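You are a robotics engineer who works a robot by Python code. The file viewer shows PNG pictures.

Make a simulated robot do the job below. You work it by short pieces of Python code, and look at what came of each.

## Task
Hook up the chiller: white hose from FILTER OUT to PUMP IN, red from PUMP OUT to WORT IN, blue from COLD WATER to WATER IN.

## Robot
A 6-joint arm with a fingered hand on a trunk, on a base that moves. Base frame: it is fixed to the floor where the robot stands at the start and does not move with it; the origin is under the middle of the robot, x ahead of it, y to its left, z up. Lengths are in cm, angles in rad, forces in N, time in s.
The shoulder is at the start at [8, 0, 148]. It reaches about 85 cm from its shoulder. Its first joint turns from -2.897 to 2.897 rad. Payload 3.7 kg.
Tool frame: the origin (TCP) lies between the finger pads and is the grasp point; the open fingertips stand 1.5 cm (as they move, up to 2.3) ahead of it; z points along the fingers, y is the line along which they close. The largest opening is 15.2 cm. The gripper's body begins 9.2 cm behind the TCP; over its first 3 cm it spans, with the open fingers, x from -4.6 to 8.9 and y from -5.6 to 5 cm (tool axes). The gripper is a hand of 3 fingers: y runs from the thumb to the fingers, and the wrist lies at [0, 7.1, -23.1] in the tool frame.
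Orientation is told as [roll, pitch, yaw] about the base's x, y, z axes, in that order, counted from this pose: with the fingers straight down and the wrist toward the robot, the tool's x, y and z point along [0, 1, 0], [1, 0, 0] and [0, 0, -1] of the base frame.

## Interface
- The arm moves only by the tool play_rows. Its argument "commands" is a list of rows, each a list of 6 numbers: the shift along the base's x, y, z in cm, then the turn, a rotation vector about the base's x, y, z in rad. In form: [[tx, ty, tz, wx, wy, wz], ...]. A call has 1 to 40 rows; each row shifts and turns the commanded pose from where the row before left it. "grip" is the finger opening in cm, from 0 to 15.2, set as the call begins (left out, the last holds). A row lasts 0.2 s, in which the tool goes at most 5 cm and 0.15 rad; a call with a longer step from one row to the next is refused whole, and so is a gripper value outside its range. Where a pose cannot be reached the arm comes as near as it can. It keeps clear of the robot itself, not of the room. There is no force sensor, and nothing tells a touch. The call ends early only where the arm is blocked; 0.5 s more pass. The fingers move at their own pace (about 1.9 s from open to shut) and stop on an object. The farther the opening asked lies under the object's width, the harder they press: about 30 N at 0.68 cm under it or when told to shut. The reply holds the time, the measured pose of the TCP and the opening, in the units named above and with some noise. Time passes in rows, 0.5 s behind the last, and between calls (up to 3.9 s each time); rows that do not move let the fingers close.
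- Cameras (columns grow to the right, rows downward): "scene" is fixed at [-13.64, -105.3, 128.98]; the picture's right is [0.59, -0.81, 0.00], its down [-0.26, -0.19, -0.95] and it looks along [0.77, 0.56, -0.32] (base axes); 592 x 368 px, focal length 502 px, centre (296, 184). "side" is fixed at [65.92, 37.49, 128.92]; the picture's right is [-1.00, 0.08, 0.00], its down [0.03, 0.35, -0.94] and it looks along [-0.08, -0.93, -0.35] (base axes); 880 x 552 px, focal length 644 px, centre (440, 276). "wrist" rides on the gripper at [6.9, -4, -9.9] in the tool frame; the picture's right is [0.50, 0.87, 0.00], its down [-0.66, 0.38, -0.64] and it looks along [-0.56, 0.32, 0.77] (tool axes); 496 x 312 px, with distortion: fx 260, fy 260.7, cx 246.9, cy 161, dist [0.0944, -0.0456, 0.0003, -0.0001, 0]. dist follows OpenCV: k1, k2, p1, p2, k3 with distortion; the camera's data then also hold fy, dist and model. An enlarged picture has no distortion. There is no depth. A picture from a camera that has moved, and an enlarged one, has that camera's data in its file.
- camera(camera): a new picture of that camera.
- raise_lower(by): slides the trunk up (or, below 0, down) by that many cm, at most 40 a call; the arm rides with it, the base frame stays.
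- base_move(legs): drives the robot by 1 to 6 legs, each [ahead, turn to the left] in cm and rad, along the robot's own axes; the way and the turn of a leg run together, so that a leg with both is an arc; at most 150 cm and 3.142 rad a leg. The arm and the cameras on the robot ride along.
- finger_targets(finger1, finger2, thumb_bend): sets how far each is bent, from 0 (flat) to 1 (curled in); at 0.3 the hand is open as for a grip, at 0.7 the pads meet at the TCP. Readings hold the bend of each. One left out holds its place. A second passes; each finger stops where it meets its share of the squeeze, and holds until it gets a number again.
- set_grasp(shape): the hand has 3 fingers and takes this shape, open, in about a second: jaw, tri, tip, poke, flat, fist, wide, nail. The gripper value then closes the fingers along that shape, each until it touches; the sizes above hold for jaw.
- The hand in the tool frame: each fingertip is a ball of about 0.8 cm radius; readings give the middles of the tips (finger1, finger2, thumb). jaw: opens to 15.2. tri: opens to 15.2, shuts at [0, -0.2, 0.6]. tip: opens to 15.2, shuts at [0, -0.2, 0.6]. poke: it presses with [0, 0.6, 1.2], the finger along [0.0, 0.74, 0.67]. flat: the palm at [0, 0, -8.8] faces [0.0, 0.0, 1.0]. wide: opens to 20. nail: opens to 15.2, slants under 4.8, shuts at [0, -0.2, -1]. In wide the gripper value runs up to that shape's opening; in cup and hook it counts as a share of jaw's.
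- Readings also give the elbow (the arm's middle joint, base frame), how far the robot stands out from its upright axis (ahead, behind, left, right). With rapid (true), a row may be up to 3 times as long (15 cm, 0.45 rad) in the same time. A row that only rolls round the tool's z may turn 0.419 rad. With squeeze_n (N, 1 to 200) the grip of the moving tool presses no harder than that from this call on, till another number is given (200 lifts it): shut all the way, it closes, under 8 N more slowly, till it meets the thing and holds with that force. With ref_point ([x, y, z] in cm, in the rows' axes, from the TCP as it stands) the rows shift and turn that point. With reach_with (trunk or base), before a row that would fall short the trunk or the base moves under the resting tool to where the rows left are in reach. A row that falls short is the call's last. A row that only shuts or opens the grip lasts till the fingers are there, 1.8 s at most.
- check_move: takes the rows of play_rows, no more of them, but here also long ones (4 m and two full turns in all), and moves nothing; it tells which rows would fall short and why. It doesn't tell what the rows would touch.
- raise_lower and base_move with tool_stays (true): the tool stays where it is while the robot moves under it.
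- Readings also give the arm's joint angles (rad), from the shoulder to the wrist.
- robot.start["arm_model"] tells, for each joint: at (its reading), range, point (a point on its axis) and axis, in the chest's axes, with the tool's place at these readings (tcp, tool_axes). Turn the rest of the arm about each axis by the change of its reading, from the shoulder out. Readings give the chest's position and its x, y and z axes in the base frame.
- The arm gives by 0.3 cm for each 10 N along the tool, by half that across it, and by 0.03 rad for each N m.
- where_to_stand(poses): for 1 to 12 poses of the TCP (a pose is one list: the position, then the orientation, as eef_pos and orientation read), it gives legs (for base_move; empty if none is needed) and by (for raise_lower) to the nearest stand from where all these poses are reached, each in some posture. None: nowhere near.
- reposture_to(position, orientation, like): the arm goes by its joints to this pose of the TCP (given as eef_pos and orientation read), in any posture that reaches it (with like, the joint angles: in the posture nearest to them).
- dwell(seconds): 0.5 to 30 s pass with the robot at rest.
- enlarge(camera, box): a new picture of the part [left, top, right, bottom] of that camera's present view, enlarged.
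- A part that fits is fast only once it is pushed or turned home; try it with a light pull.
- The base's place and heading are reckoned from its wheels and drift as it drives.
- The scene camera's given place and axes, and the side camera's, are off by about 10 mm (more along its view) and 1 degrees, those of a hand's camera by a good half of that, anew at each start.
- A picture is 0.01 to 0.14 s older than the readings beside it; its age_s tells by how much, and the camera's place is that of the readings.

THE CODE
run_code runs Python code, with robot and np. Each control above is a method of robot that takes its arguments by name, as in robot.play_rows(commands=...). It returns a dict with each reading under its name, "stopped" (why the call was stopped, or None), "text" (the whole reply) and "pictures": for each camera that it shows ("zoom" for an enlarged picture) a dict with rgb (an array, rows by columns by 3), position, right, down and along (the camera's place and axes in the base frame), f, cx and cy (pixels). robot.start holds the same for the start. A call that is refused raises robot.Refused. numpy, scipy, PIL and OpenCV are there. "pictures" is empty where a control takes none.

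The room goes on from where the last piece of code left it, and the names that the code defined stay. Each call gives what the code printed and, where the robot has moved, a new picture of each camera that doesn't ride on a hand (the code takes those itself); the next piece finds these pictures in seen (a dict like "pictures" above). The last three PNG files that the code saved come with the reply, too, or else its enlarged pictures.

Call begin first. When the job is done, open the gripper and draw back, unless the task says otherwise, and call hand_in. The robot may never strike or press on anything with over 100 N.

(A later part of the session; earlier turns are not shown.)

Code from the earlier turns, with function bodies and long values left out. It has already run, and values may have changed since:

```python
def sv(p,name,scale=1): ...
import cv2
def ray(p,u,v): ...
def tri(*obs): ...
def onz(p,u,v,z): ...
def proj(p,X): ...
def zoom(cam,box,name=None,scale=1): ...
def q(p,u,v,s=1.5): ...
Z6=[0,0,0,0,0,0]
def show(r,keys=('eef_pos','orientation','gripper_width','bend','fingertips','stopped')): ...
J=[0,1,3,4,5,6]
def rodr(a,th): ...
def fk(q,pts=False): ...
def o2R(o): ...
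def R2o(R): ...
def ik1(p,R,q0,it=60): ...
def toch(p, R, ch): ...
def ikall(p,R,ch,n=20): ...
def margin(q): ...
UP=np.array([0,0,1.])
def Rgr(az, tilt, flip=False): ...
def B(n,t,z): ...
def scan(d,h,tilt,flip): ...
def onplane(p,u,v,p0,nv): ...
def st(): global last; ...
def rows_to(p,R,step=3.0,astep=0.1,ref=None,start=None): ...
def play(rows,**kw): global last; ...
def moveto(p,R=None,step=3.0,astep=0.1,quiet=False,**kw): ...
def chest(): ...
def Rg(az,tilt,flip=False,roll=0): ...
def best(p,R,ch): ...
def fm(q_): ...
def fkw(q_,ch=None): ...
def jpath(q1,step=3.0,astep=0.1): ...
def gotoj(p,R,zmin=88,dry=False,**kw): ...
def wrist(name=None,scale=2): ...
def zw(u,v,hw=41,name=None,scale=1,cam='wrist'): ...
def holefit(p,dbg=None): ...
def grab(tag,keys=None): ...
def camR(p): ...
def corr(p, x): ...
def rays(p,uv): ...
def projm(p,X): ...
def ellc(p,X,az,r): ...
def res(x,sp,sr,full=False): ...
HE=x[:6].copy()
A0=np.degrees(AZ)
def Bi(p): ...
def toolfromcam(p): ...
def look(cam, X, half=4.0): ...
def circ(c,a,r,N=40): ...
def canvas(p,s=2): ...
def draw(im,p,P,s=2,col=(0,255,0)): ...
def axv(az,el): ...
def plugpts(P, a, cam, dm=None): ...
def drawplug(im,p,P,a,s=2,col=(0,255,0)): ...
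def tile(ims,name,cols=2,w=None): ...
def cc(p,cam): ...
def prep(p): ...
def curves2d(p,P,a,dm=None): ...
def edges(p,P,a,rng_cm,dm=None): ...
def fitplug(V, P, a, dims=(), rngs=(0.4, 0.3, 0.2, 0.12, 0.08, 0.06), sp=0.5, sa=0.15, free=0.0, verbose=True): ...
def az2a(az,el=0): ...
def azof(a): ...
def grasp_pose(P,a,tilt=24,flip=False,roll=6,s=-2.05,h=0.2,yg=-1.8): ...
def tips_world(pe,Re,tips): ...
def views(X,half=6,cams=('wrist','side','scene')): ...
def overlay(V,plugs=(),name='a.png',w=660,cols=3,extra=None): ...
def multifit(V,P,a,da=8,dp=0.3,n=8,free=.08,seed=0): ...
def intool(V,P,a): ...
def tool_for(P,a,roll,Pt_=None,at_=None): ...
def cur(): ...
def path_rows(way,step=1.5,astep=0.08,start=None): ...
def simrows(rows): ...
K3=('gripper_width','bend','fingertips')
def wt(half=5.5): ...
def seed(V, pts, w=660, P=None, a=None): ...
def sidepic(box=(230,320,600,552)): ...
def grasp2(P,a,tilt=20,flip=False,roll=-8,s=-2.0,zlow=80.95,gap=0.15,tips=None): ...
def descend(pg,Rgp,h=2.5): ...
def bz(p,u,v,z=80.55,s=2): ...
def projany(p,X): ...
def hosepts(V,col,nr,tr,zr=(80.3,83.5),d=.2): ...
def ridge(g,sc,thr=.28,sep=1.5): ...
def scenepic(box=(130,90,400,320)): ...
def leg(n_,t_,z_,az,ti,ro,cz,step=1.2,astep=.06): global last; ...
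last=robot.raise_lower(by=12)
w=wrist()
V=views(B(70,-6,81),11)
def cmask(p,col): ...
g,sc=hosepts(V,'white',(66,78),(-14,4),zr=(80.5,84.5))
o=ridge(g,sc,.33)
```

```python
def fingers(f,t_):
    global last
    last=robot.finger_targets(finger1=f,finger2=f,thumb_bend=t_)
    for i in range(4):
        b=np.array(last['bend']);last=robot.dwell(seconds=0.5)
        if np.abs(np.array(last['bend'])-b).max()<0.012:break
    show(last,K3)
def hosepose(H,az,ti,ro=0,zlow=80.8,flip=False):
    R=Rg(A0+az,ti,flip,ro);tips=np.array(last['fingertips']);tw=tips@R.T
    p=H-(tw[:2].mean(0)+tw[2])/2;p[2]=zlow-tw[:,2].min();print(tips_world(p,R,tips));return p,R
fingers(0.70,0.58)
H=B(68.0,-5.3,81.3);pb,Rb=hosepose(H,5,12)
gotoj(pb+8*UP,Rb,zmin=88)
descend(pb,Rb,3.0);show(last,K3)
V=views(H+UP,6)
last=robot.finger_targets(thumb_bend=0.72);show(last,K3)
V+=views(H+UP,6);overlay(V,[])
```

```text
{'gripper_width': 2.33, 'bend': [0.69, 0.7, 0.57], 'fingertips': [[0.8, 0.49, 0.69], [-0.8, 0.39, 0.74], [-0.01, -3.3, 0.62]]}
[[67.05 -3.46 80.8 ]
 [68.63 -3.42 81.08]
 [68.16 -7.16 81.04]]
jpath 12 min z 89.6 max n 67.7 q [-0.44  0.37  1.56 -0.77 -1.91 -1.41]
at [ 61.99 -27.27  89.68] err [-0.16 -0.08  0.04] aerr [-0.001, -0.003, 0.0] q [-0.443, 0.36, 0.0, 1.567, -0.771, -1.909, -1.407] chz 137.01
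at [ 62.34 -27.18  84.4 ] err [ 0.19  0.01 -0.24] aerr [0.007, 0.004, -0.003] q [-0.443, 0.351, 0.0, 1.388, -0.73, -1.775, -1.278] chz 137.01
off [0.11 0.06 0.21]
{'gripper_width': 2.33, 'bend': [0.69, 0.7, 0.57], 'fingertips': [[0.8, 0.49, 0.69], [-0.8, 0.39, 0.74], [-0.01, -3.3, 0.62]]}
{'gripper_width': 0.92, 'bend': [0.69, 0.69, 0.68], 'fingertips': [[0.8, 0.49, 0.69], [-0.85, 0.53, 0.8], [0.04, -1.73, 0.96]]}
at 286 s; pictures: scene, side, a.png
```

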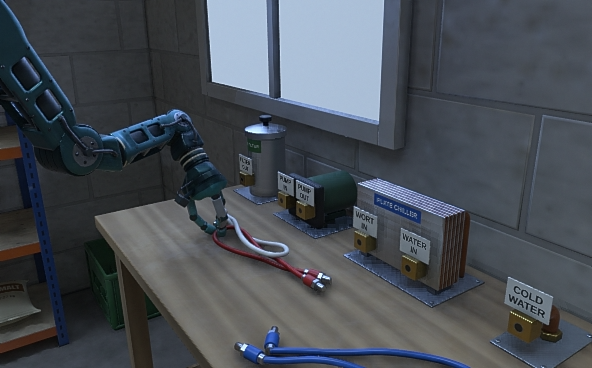

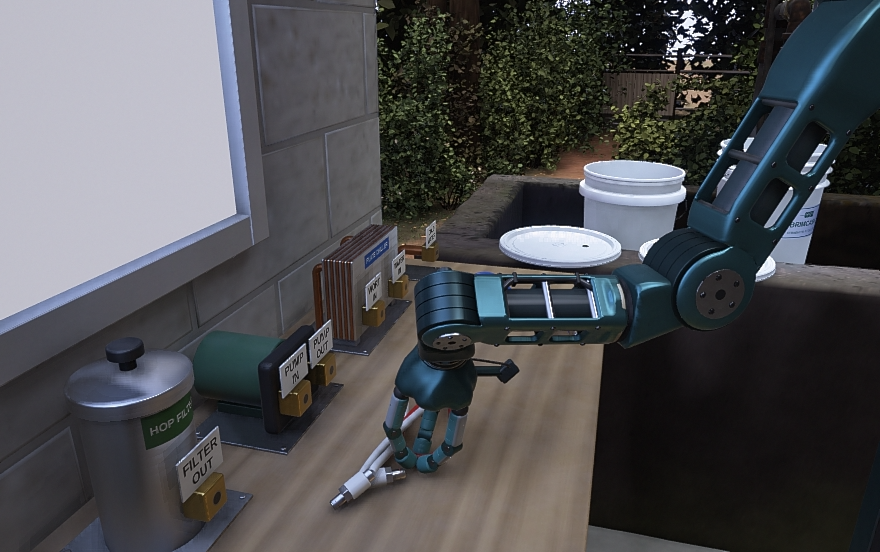

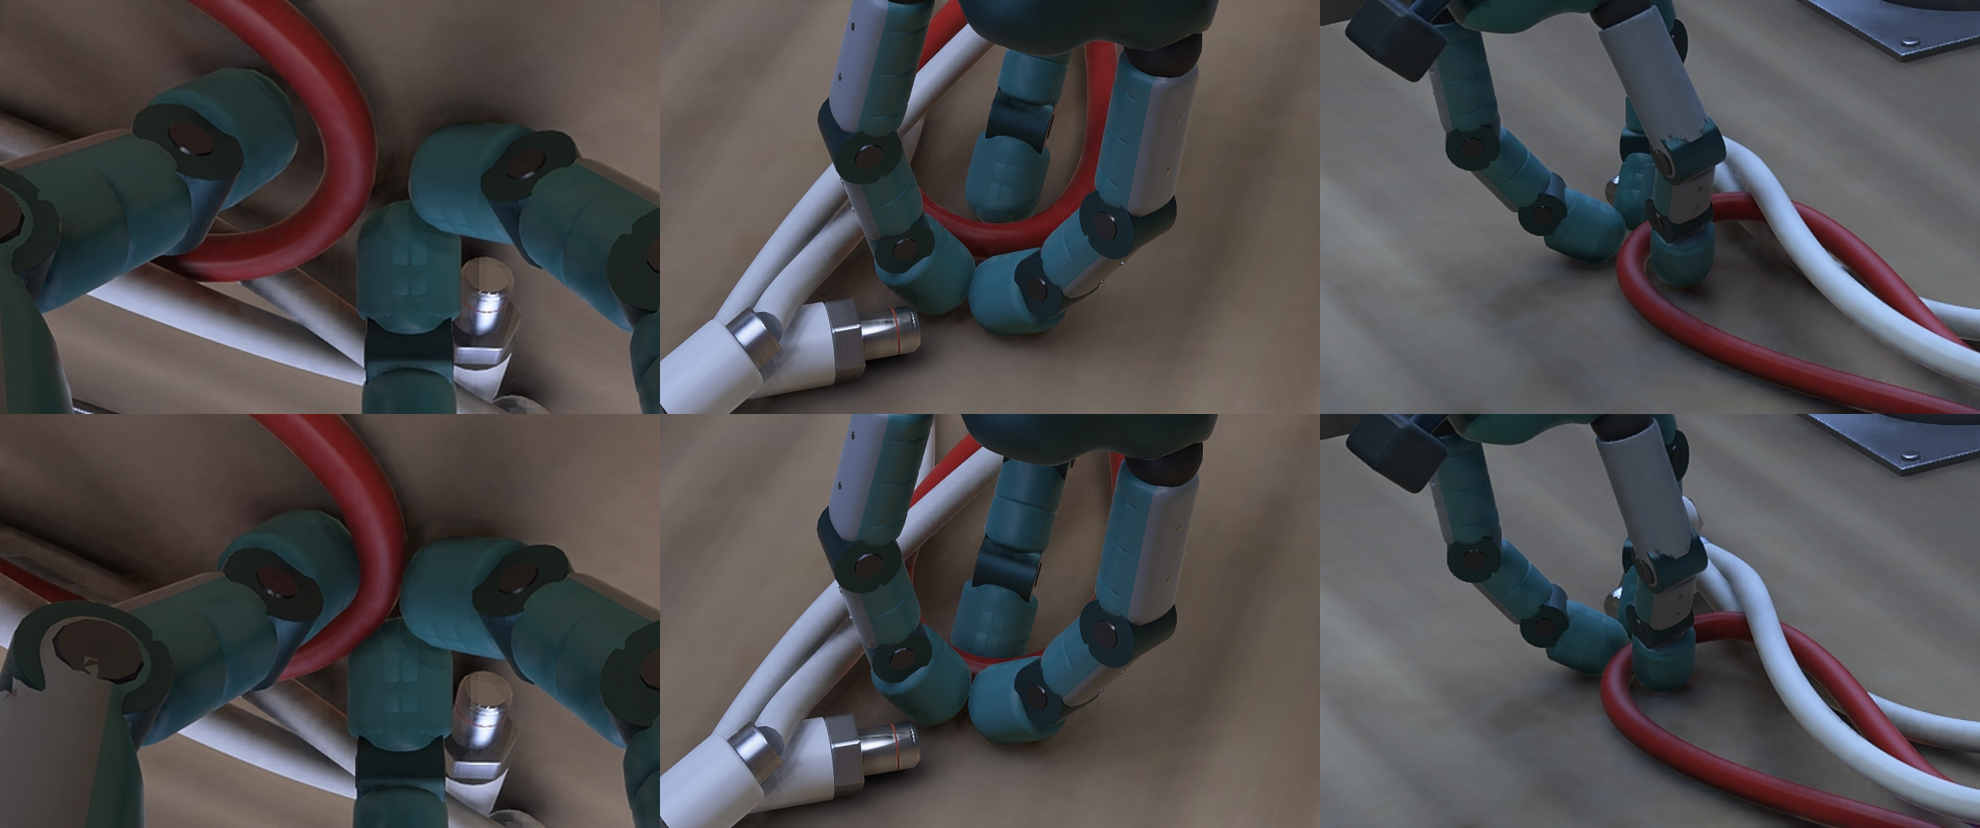

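```python
ims=[];sp=[]
cz=chest()[3]
for pl in [(63,-5,82.4,17,12,0,cz),(57,-9,82.4,35,12,0,cz),(53.5,-16,82.4,52,12,-3,cz)]:
    if not leg(*pl,step=.8,astep=.05):break
    ims.append(scenepic((110,170,400,350)));sp.append(sidepic((260,300,660,552)))
tile(ims+sp,'a.png',len(ims),660)
```

```text
sim ok: rows 7 min margin 0.31 elbow z 103.8 q [-0.46  0.14  1.6  -0.72 -1.65 -1.43]
{'eef_pos': [57.38, -26.48, 82.24], 'gripper_width': 0.88, 'stopped': None}
sim ok: rows 10 min margin 0.37 elbow z 102.7 q [-0.38 -0.13  1.91 -0.64 -1.43 -1.75]
{'eef_pos': [50.29, -28.1, 82.3], 'gripper_width': 0.87, 'stopped': None}
sim ok: rows 10 min margin 0.50 elbow z 102.8 q [-0.03 -0.33  2.06 -0.37 -1.05 -2.31]
{'eef_pos': [44.62, -33.44, 82.3], 'gripper_width': 0.82, 'stopped': None}
at 293 s; pictures: scene, side, a.png
```

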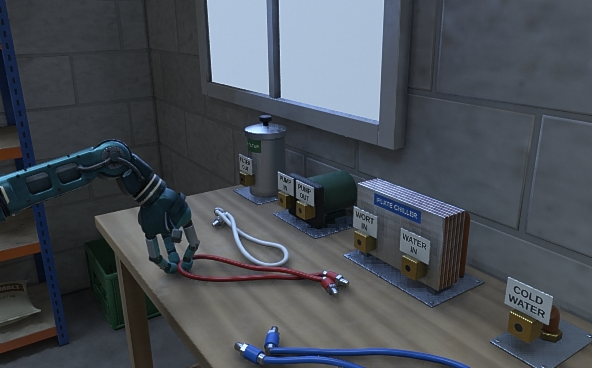

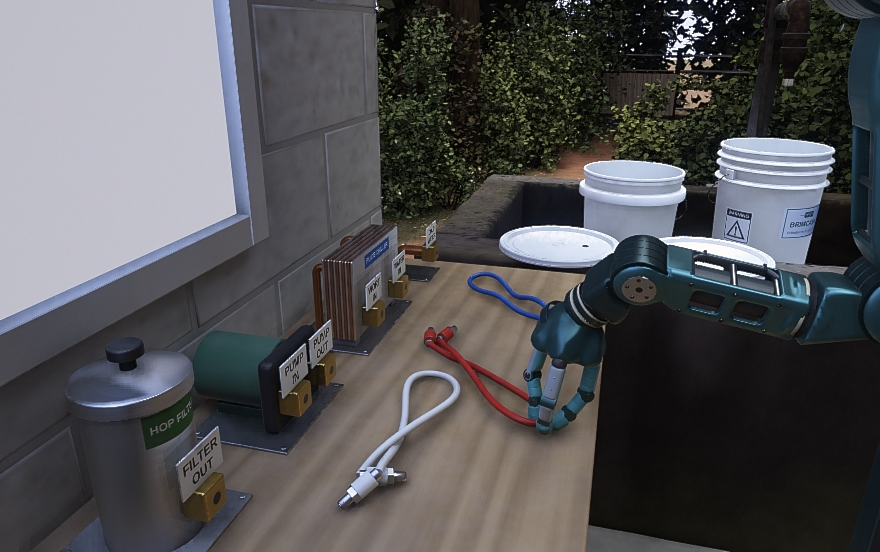

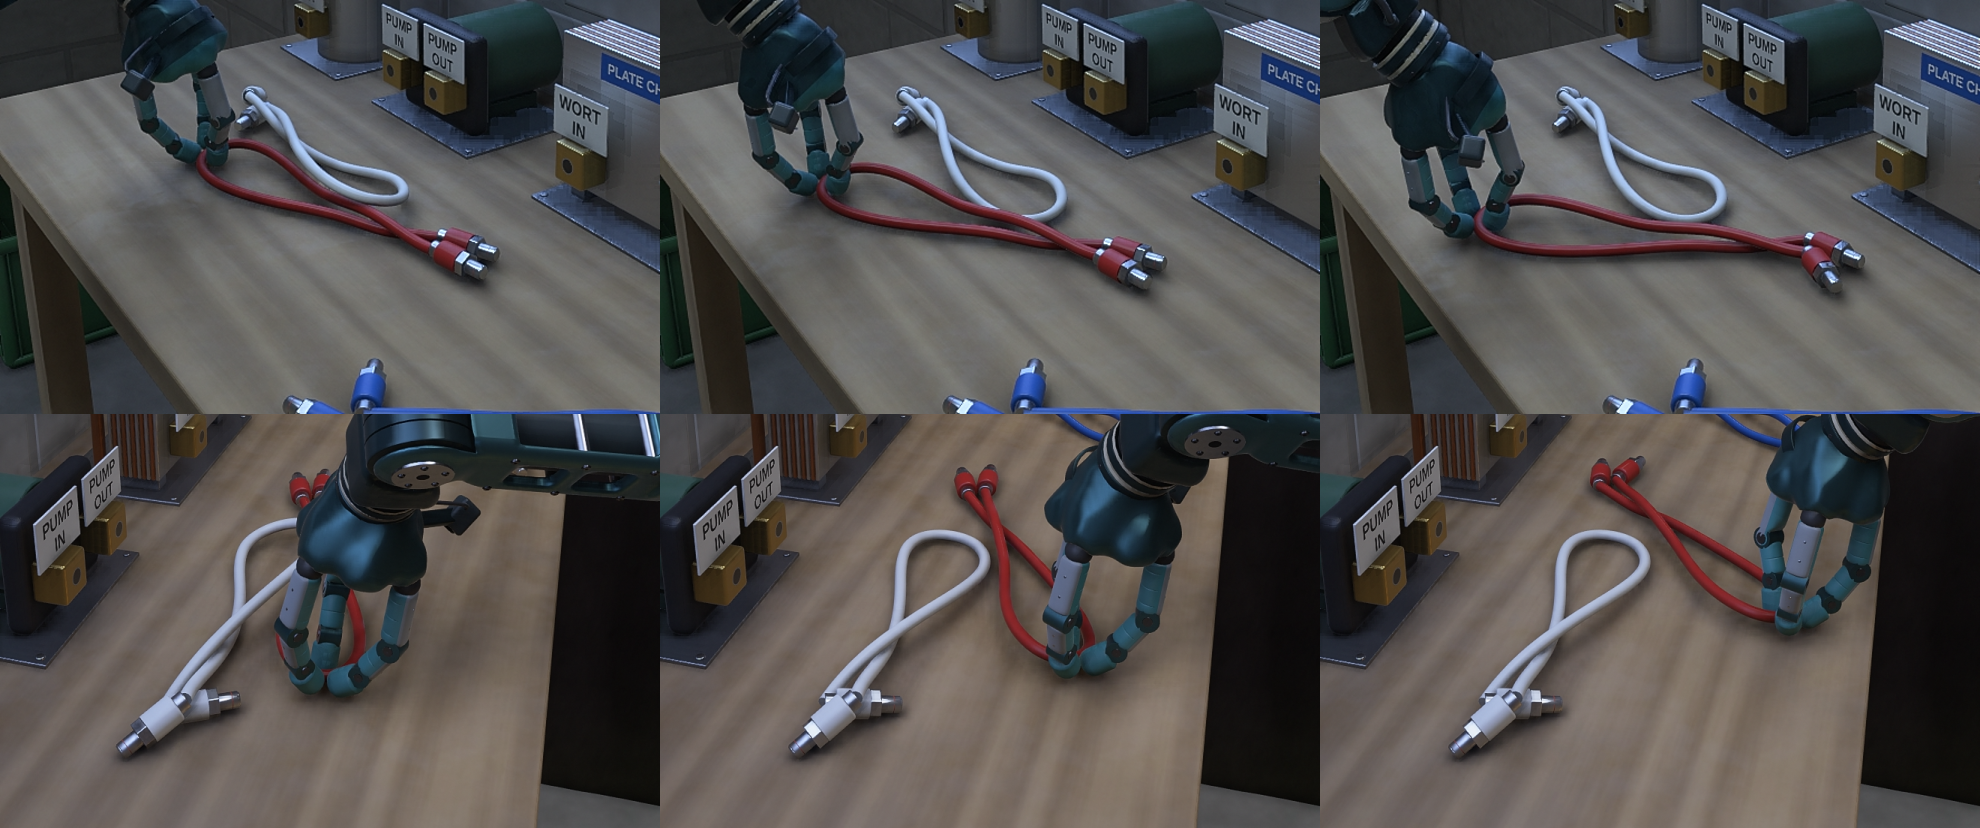

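```python
leg(50.5,-20,82.4,64,10,-8,cz,step=.8,astep=.05)
leg(50.5,-20,81.8,64,10,-6,cz,step=.8,astep=.05)
last=robot.finger_targets(thumb_bend=0.55);show(last,K3)
play([[0,0,.8,0,0,0]]*8)
gotoj(B(66,-22,93),Rg(A0+40,8,0,-5),zmin=87)
V=views(B(72,-19,81),10)
g,sc=hosepts(V,'white',(64,80),(-28,-12),zr=(80.5,84));o=ridge(g,sc,.3)
print(o[np.argsort(np.arctan2(o[:,0]-72,-(o[:,1]+12)))]);overlay(V,[])
```

```text
sim ok: rows 7 min margin 0.10 elbow z 103.8 q [ 0.27 -0.45  2.12 -0.01 -0.81 -2.9 ]
{'eef_pos': [42.98, -34.63, 82.38], 'gripper_width': 0.82, 'stopped': None}
sim ok: rows 5 min margin 0.08 elbow z 104.1 q [ 0.29 -0.42  2.09  0.01 -0.85 -2.92]
{'eef_pos': [43.01, -34.65, 82.5], 'gripper_width': 0.82, 'stopped': None}
{'gripper_width': 2.68, 'bend': [0.69, 0.69, 0.56], 'fingertips': [[0.85, 0.5, 0.76], [-0.77, 0.41, 0.68], [-0.03, -3.68, 0.55]]}
jpath 6 min z 88.9 max n 66.0 q [ 0.06  0.15  1.99 -0.46 -1.48 -2.4 ]
at [ 54.22 -43.58  93.02] err [-0.01 -0.01  0.02] aerr [-0.002, -0.001, 0.003] q [0.065, 0.154, 0.0, 1.998, -0.456, -1.482, -2.405] chz 137.05
[[ 67.2  -17.4   82.15   0.38]
 [ 67.2  -19.2   81.4    0.37]
 [ 67.6  -21.6   80.8    0.44]
 [ 68.2  -23.6   80.8    0.41]
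 [ 73.2  -25.    81.25   0.42]
 [ 74.   -23.6   81.7    0.41]
 [ 74.4  -22.    82.     0.34]
 [ 75.2  -21.8   80.65   0.46]
 [ 74.8  -20.4   81.25   0.3 ]
 [ 74.   -17.    80.95   0.38]
 [ 73.2  -14.4   80.65   0.39]
 [ 72.8  -12.8   80.65   0.37]]
at 299 s; pictures: scene, side, a.png
```

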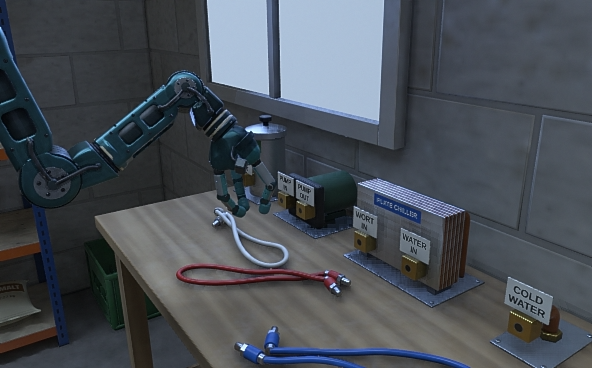

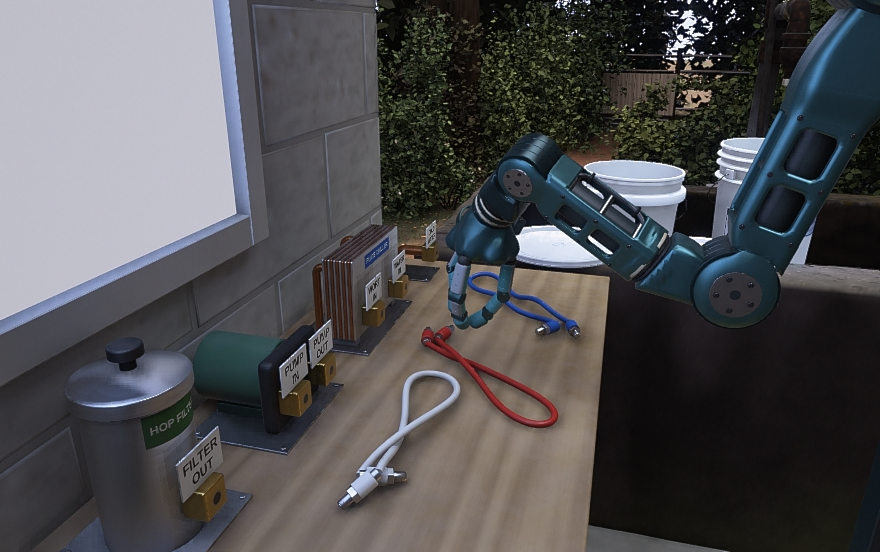

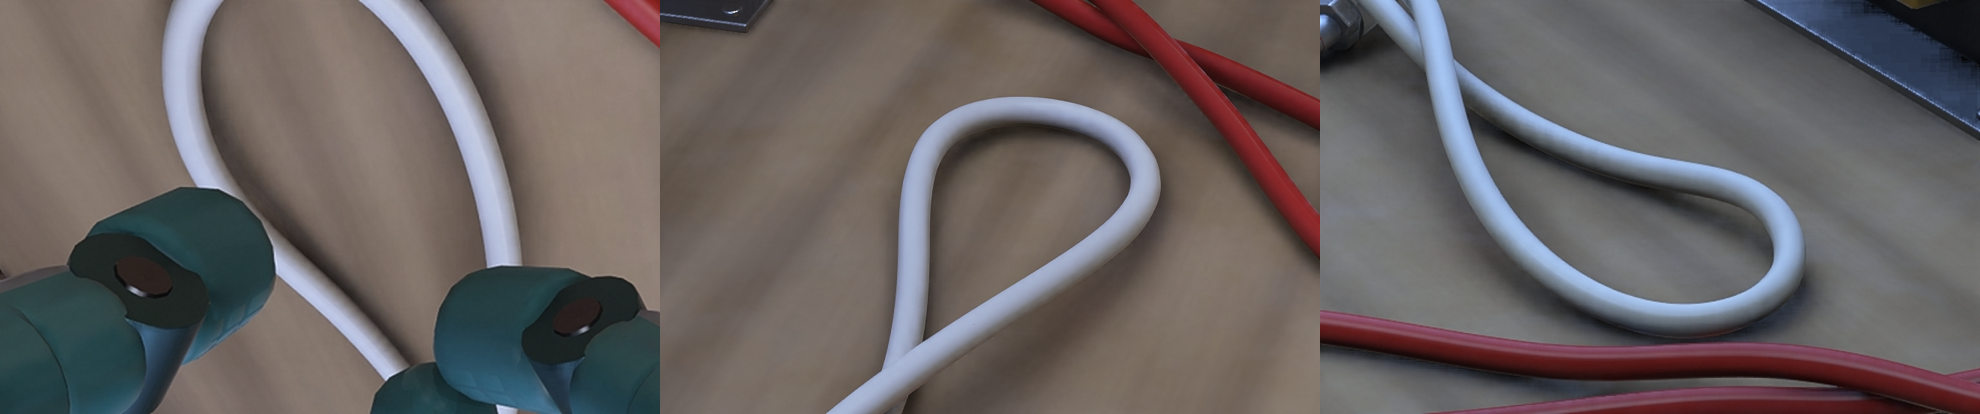

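```python
fingers(0.70,0.575)
H=B(73.75,-24.05,81.55);pb,Rb=hosepose(H,57,8)
gotoj(pb+7*UP,Rb,zmin=87)
V=views(H,6)
g,sc=hosepts(V,'white',(68,77),(-28,-20),zr=(80.5,83));o=ridge(g,sc,.3,1.0);print(o[np.argsort(np.arctan2(o[:,0]-72,-(o[:,1]+12)))])
descend(pb,Rb,3.0);show(last,K3)
V=views(H+UP,6)
last=robot.finger_targets(thumb_bend=0.73);show(last,K3)
V+=views(H+UP,6);overlay(V,[])
```

```text
{'gripper_width': 2.36, 'bend': [0.69, 0.69, 0.57], 'fingertips': [[0.85, 0.5, 0.76], [-0.77, 0.41, 0.68], [0.0, -3.4, 0.57]]}
[[ 71.66 -23.65  80.8 ]
 [ 72.6  -22.36  81.1 ]
 [ 75.37 -25.09  81.11]]
jpath 4 min z 88.7 max n 72.5 q [ 0.18  0.33  1.59 -0.16 -1.23 -2.69]
at [ 59.83 -47.17  88.83] err [-0.02 -0.12  0.16] aerr [-0.003, -0.003, -0.003] q [0.18, 0.33, 0.0, 1.592, -0.166, -1.227, -2.688] chz 136.99
[[ 68.   -23.    80.65   0.36]
 [ 68.4  -24.    80.65   0.42]
 [ 69.2  -25.    80.65   0.4 ]
 [ 70.4  -25.6   80.8    0.36]
 [ 71.8  -25.6   80.95   0.4 ]
 [ 73.2  -25.    81.25   0.39]
 [ 73.8  -24.2   81.55   0.39]
 [ 74.2  -23.2   81.7    0.42]
 [ 74.4  -22.2   81.7    0.36]
 [ 74.6  -21.2   81.55   0.4 ]
 [ 74.6  -20.2   81.4    0.39]]
at [ 59.93 -46.91  84.54] err [ 0.08  0.14 -0.13] aerr [0.005, 0.002, 0.005] q [0.178, 0.316, 0.0, 1.454, -0.168, -1.084, -2.669] chz 136.99
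off [-0.1  -0.16  0.15]
{'gripper_width': 2.36, 'bend': [0.69, 0.69, 0.57], 'fingertips': [[0.85, 0.5, 0.76], [-0.77, 0.41, 0.68], [0.0, -3.4, 0.57]]}
{'gripper_width': 1.08, 'bend': [0.69, 0.69, 0.68], 'fingertips': [[0.9, 0.49, 0.67], [-0.88, 0.48, 0.71], [0.0, -1.91, 1.07]]}
at 307 s; pictures: scene, side, a.png
```

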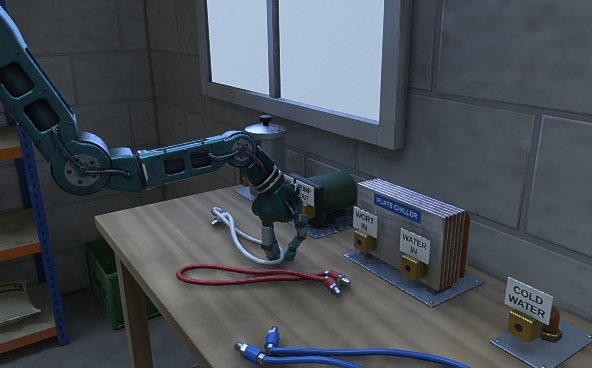

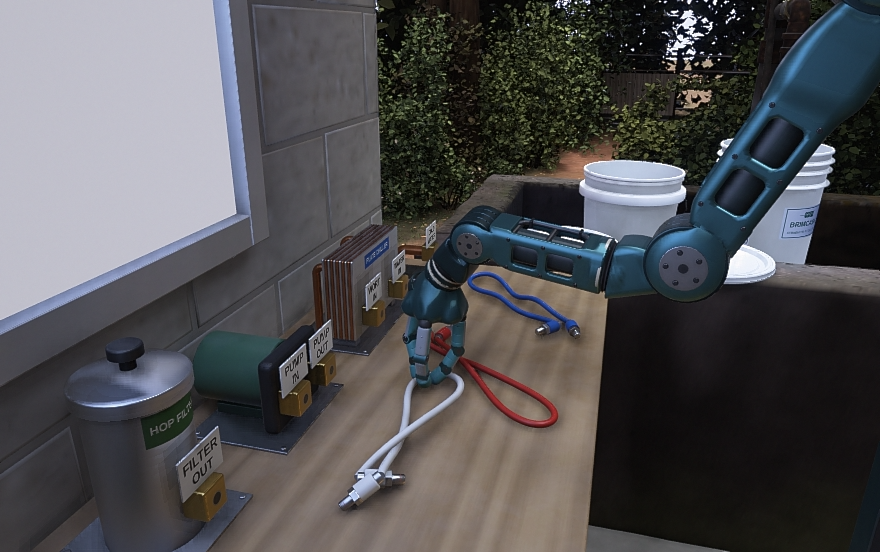

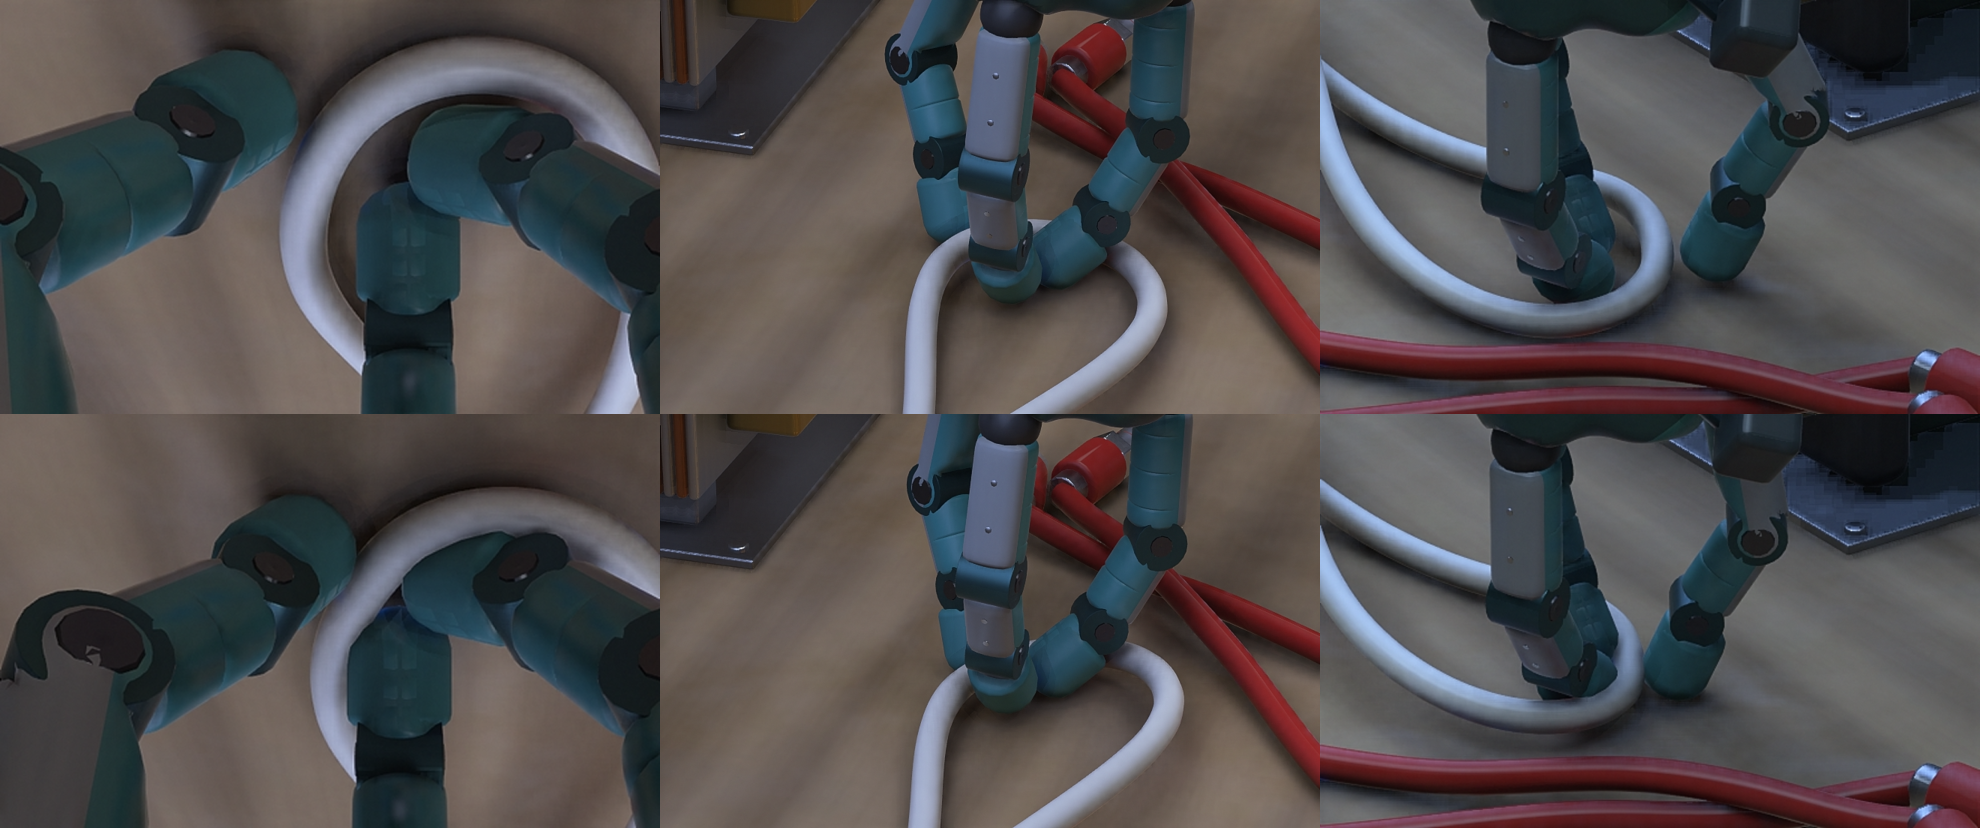

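```python
play([[0,0,.5,0,0,0]]*3)
last=robot.finger_targets(thumb_bend=0.74);show(last,K3)
ims=[];sp=[]
for pl in [(70,-20,92,48,0,-10,141),(67,-15,102,42,-10,-22,146),(66,-10,109,36,-8,-30,147.5)]:
    if not leg(*pl,step=.8,astep=.05):break
    ims.append(scenepic((110,60,430,310)));sp.append(sidepic((160,200,720,552)))
tile(ims+sp,'a.png',len(ims),660)
```

```text
{'gripper_width': 1.01, 'bend': [0.69, 0.68, 0.68], 'fingertips': [[0.9, 0.49, 0.67], [-0.91, 0.54, 0.68], [0.0, -1.82, 1.03]]}
sim ok: rows 8 min margin 0.38 elbow z 104.4 q [-0.07  0.21  1.68 -0.62 -1.27 -2.34]
{'eef_pos': [58.89, -43.06, 91.83], 'gripper_width': 1.0, 'stopped': None}
sim ok: rows 10 min margin 0.43 elbow z 108.4 q [-0.38  0.25  1.71 -1.06 -1.58 -2.18]
{'eef_pos': [57.52, -37.32, 102.08], 'gripper_width': 0.9, 'stopped': None}
sim ok: rows 10 min margin 0.24 elbow z 114.0 q [-0.56  0.33  1.73 -1.28 -1.77 -2.14]
{'eef_pos': [58.36, -32.32, 109.05], 'gripper_width': 0.9, 'stopped': None}
at 319 s; pictures: scene, side, a.png
```

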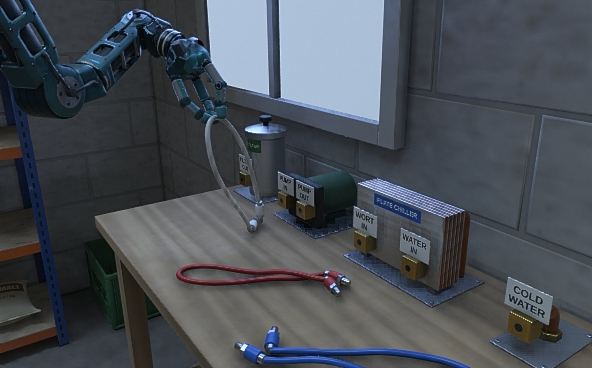

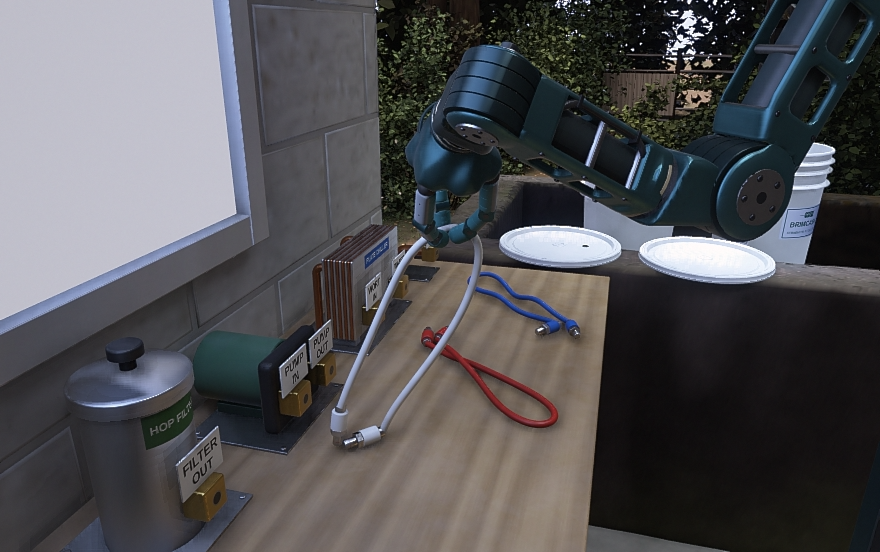

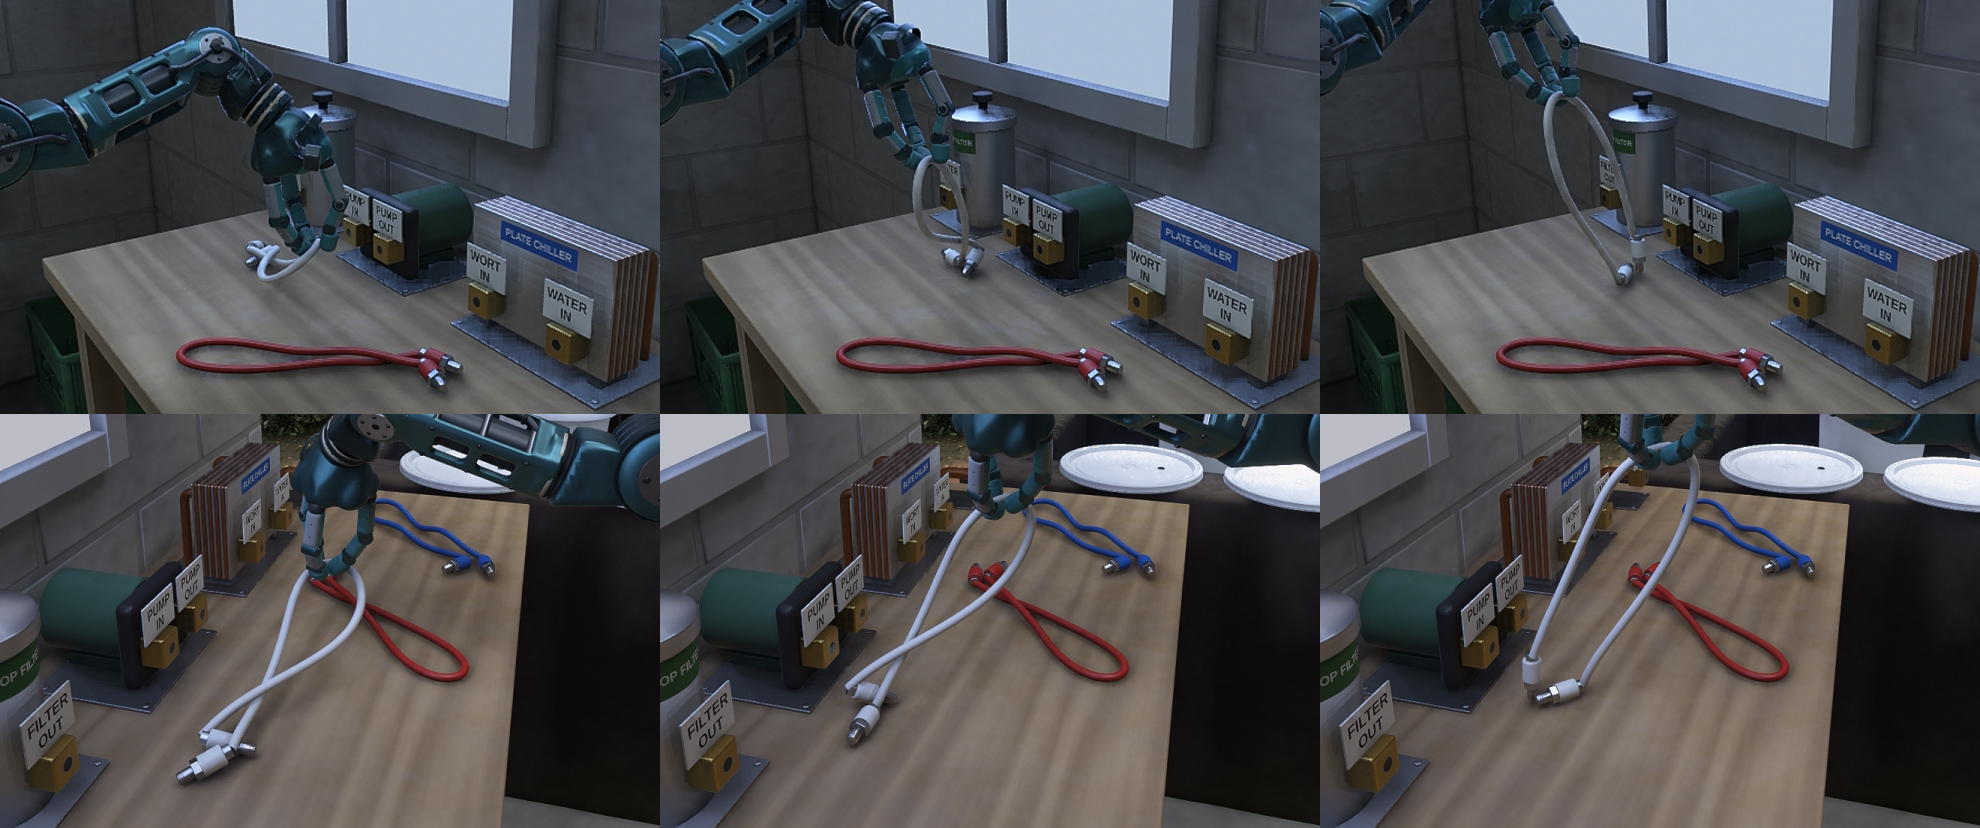

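```python
plan=[(66,-3,111,34,0,-20,147.5),(62,-4,104,28,4,-14,147.5),(58,-6,96,22,8,-8,144),(55,-8,88,16,10,-4,141),(53.5,-9.5,82.3,13,10,0,140)]
for n_,t_,z_,az,ti,ro,cz in plan:
    q_=best(B(n_,t_,z_),Rg(A0+az,ti,0,ro),(*chest()[:3],cz));print(fm(q_),None if q_ is None else q_[J])
ims=[];sp=[]
for pl in plan[:3]:
    if not leg(*pl,step=.8,astep=.05):break
    ims.append(scenepic((90,60,410,310)));sp.append(sidepic((160,200,720,552)))
if ims:tile(ims+sp,'a.png',len(ims),660)
```

```text
0.11(j5) [-0.64  0.42  1.77 -1.15 -1.9  -2.11]
0.10(j5) [-0.62  0.25  1.82 -1.03 -1.91 -1.86]
0.12(j5) [-0.59  0.07  1.92 -0.91 -1.89 -1.67]
0.20(j5) [-0.54 -0.06  1.9  -0.81 -1.81 -1.46]
0.33(j5) [-0.47 -0.13  1.81 -0.72 -1.68 -1.34]
sim ok: rows 10 min margin 0.11 elbow z 116.3 q [-0.64  0.42  1.77 -1.15 -1.9  -2.11]
{'eef_pos': [60.93, -25.8, 110.65], 'gripper_width': 0.89, 'stopped': None}
sim ok: rows 11 min margin 0.10 elbow z 115.0 q [-0.62  0.24  1.82 -1.02 -1.9  -1.86]
{'eef_pos': [56.57, -25.45, 103.71], 'gripper_width': 0.91, 'stopped': None}
sim ok: rows 8 min margin 0.10 elbow z 113.5 q [-0.59  0.07  1.93 -0.91 -1.89 -1.67]
{'eef_pos': [52.22, -25.77, 96.17], 'gripper_width': 0.9, 'stopped': None}
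at 331 s; pictures: scene, side, a.png
```

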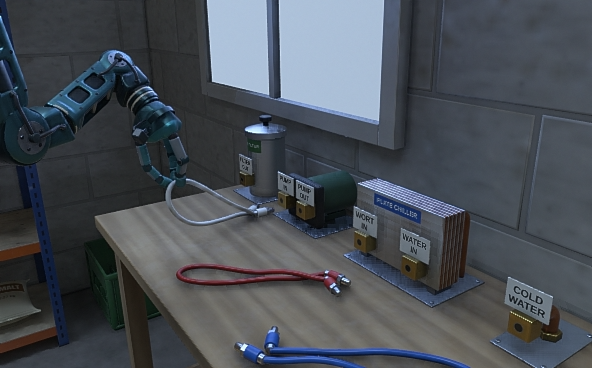

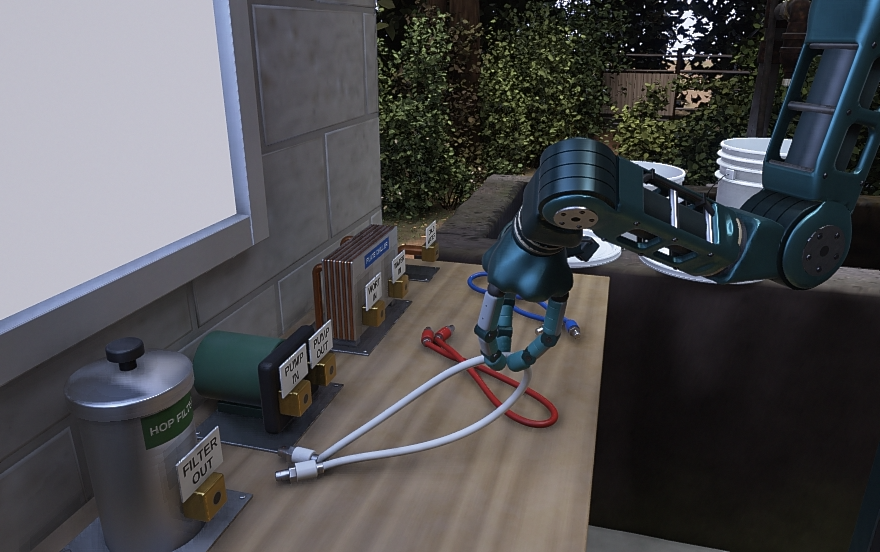

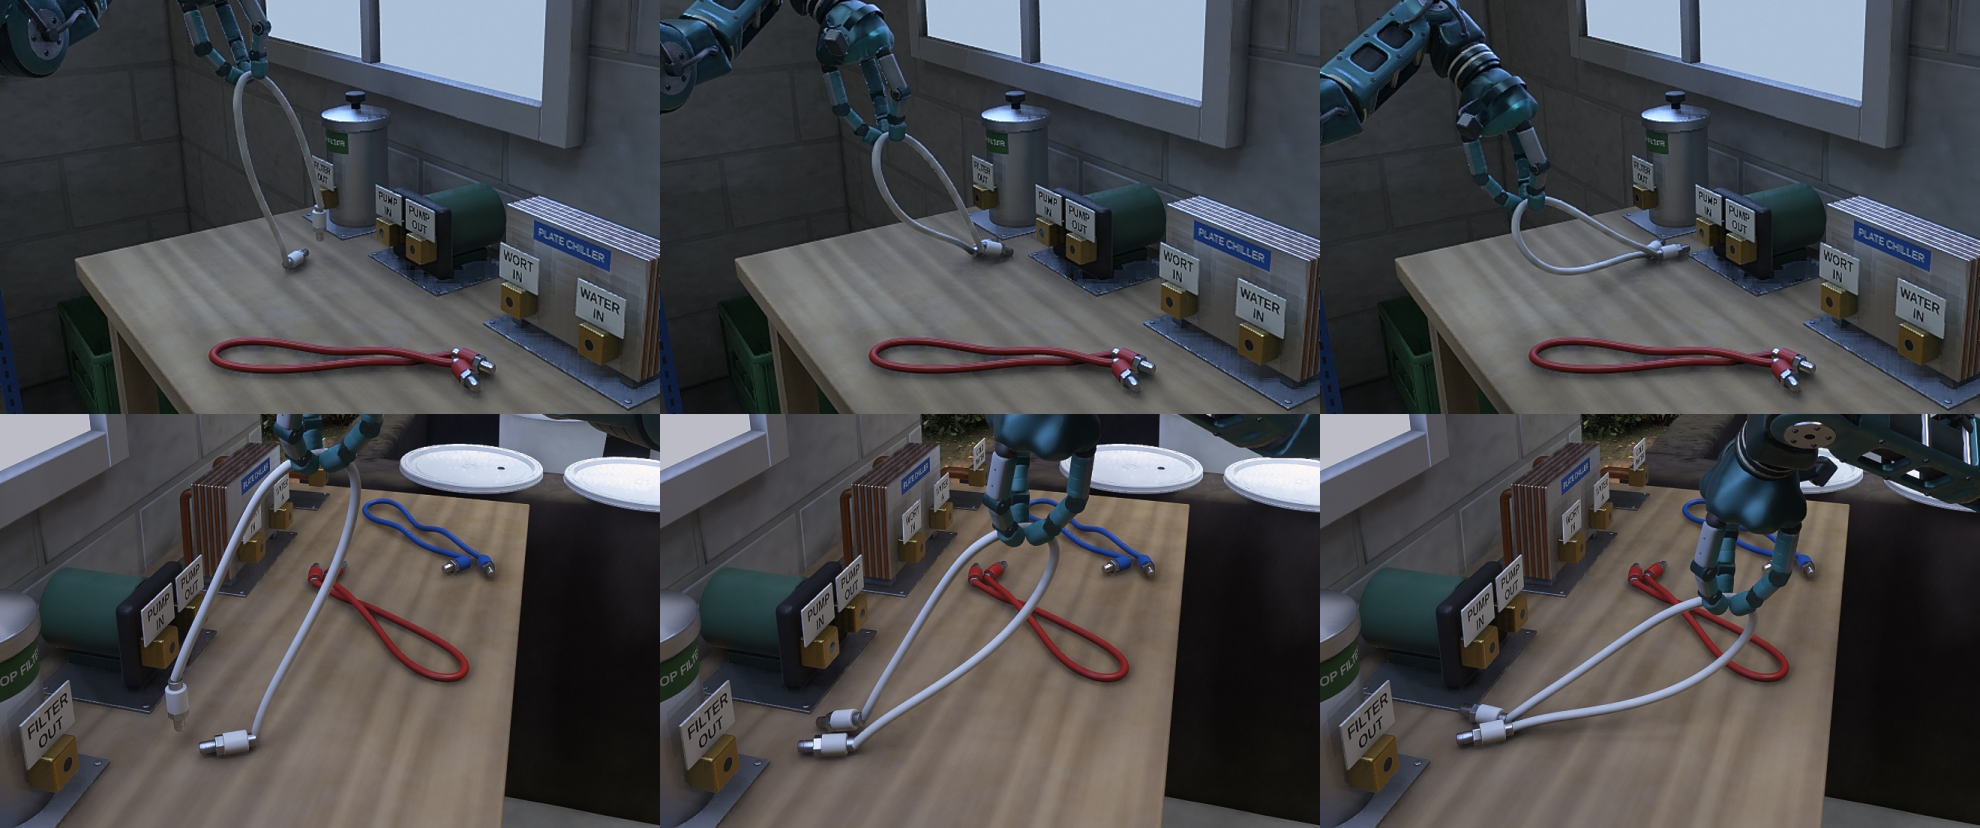

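```python
ims=[];sp=[]
for pl in [(53,-7.5,89,20,10,-4,143),(51.5,-9.5,82.6,20,10,0,142)]:
    if not leg(*pl,step=.8,astep=.05):break
    ims.append(scenepic((90,110,410,320)));sp.append(sidepic((220,300,660,552)))
print(Bi(st()[0]))
if st()[0][2]<84:
    last=robot.finger_targets(thumb_bend=0.54);show(last,K3)
    play([[0,0,.8,0,0,0]]*7)
    ims.append(scenepic((90,110,410,320)));sp.append(sidepic((220,300,660,552)))
tile(ims+sp,'a.png',len(ims),660)
```

```text
sim ok: rows 10 min margin 0.13 elbow z 109.9 q [-0.6  -0.12  1.92 -0.8  -1.77 -1.44]
{'eef_pos': [46.87, -25.49, 88.7], 'gripper_width': 0.87, 'stopped': None}
sim ok: rows 8 min margin 0.27 elbow z 108.7 q [-0.49 -0.21  1.82 -0.71 -1.56 -1.37]
{'eef_pos': [45.01, -26.93, 82.56], 'gripper_width': 0.85, 'stopped': None}
[51.57 -9.6  82.56]
{'gripper_width': 2.91, 'bend': [0.69, 0.7, 0.54], 'fingertips': [[0.89, 0.49, 0.55], [-0.69, 0.36, 0.77], [-0.05, -3.89, 0.62]]}
at 340 s; pictures: scene, side, a.png
```

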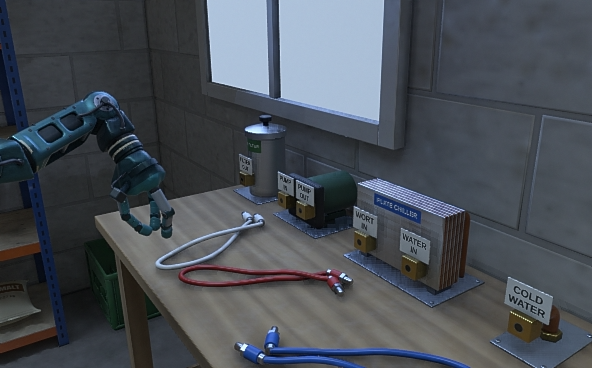

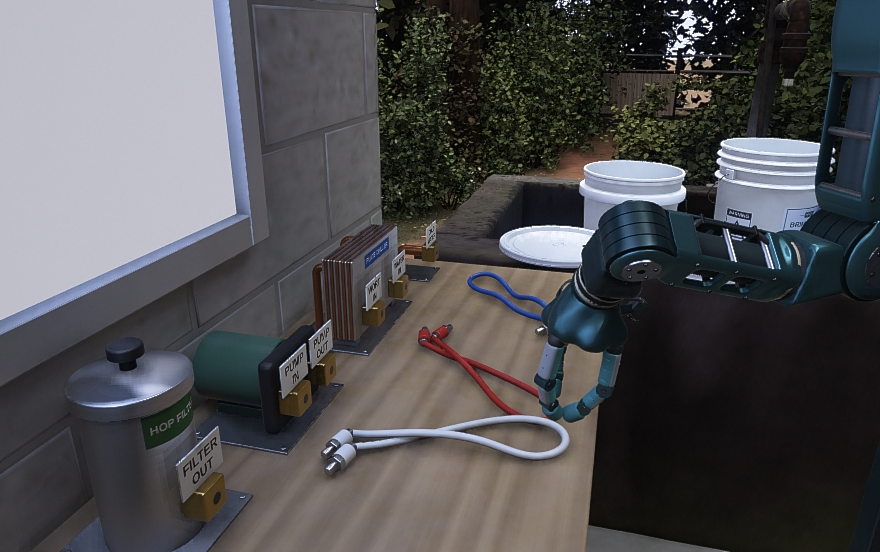

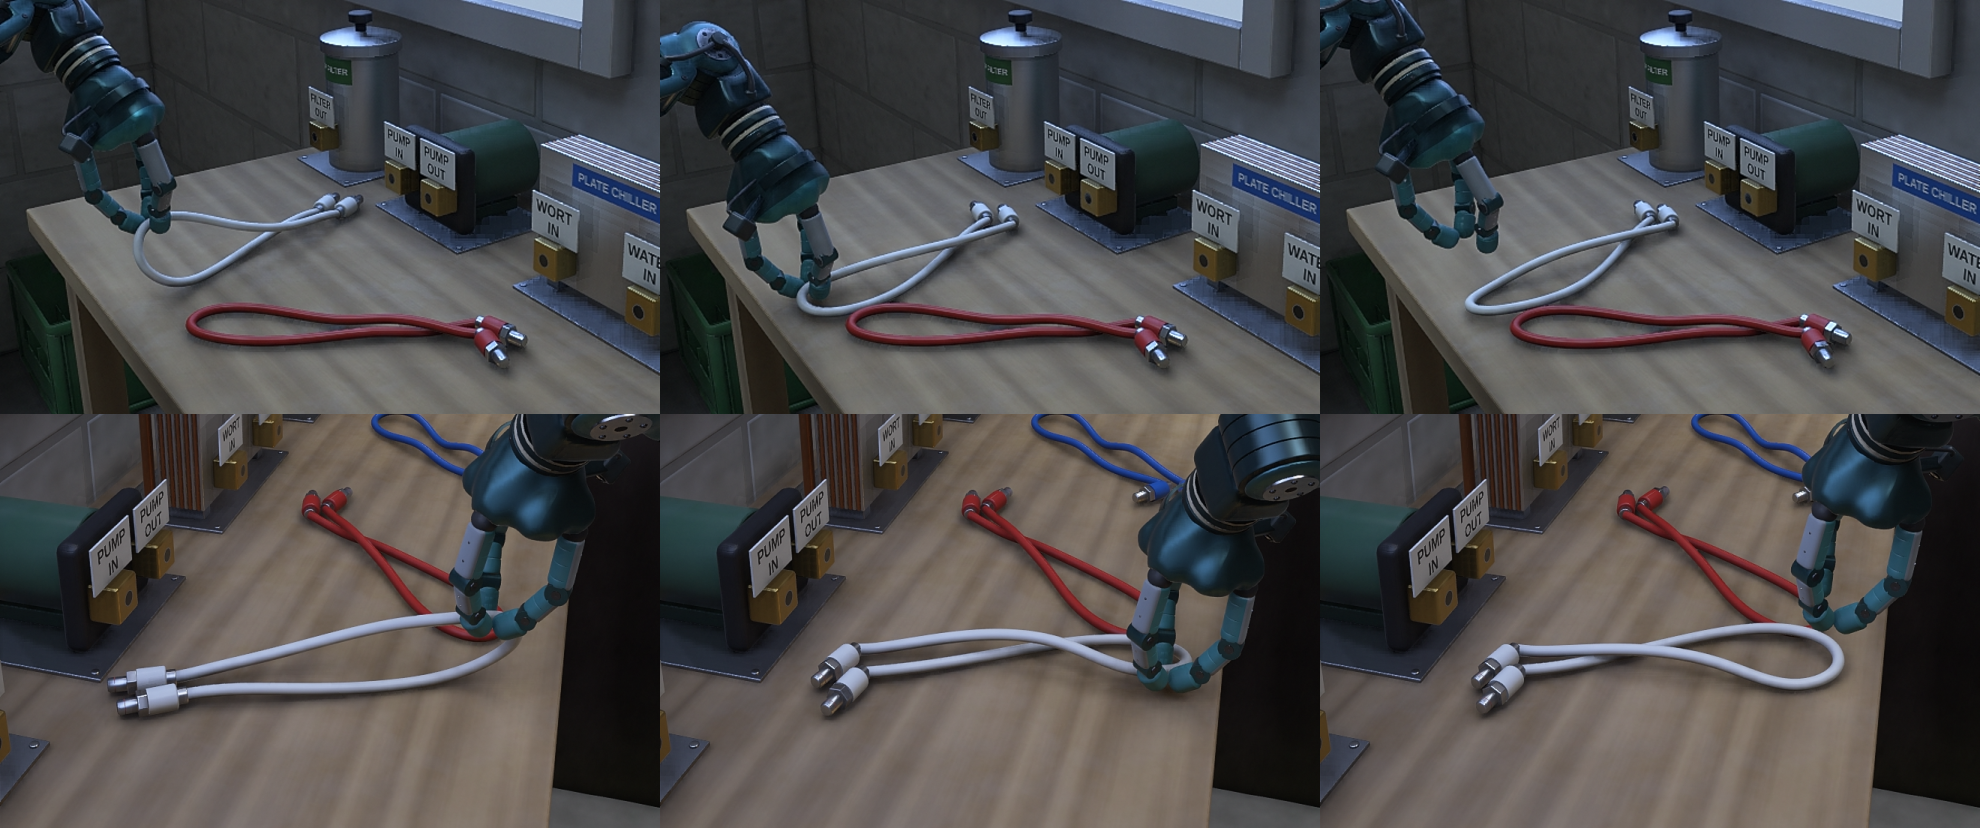

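```python
gotoj(B(70,-7,92),Rg(A0+55,15,0,-4),zmin=87)
last=robot.raise_lower(by=-10,tool_stays=True)
moveto(B(73,-4,87.5),Rg(A0+62,18,0,-6))
V=views(B(77,-1,81),7);overlay(V,[])
```

```text
jpath 8 min z 88.2 max n 70.0 q [-0.23  0.17  1.71 -0.43 -1.19 -2.19]
at [ 63.22 -30.95  91.87] err [ 0.02 -0.05 -0.13] aerr [-0.003, 0.004, -0.001] q [-0.232, 0.175, 0.0, 1.702, -0.435, -1.194, -2.192] chz 142.22
at [ 66.99 -29.13  87.36] err [-0.06  0.   -0.14] aerr [-0.002, 0.001, -0.005] q [-0.248, 0.262, 0.0, 1.761, -0.337, -1.234, -2.32] chz 132.09
at 345 s; pictures: scene, side, a.png
```

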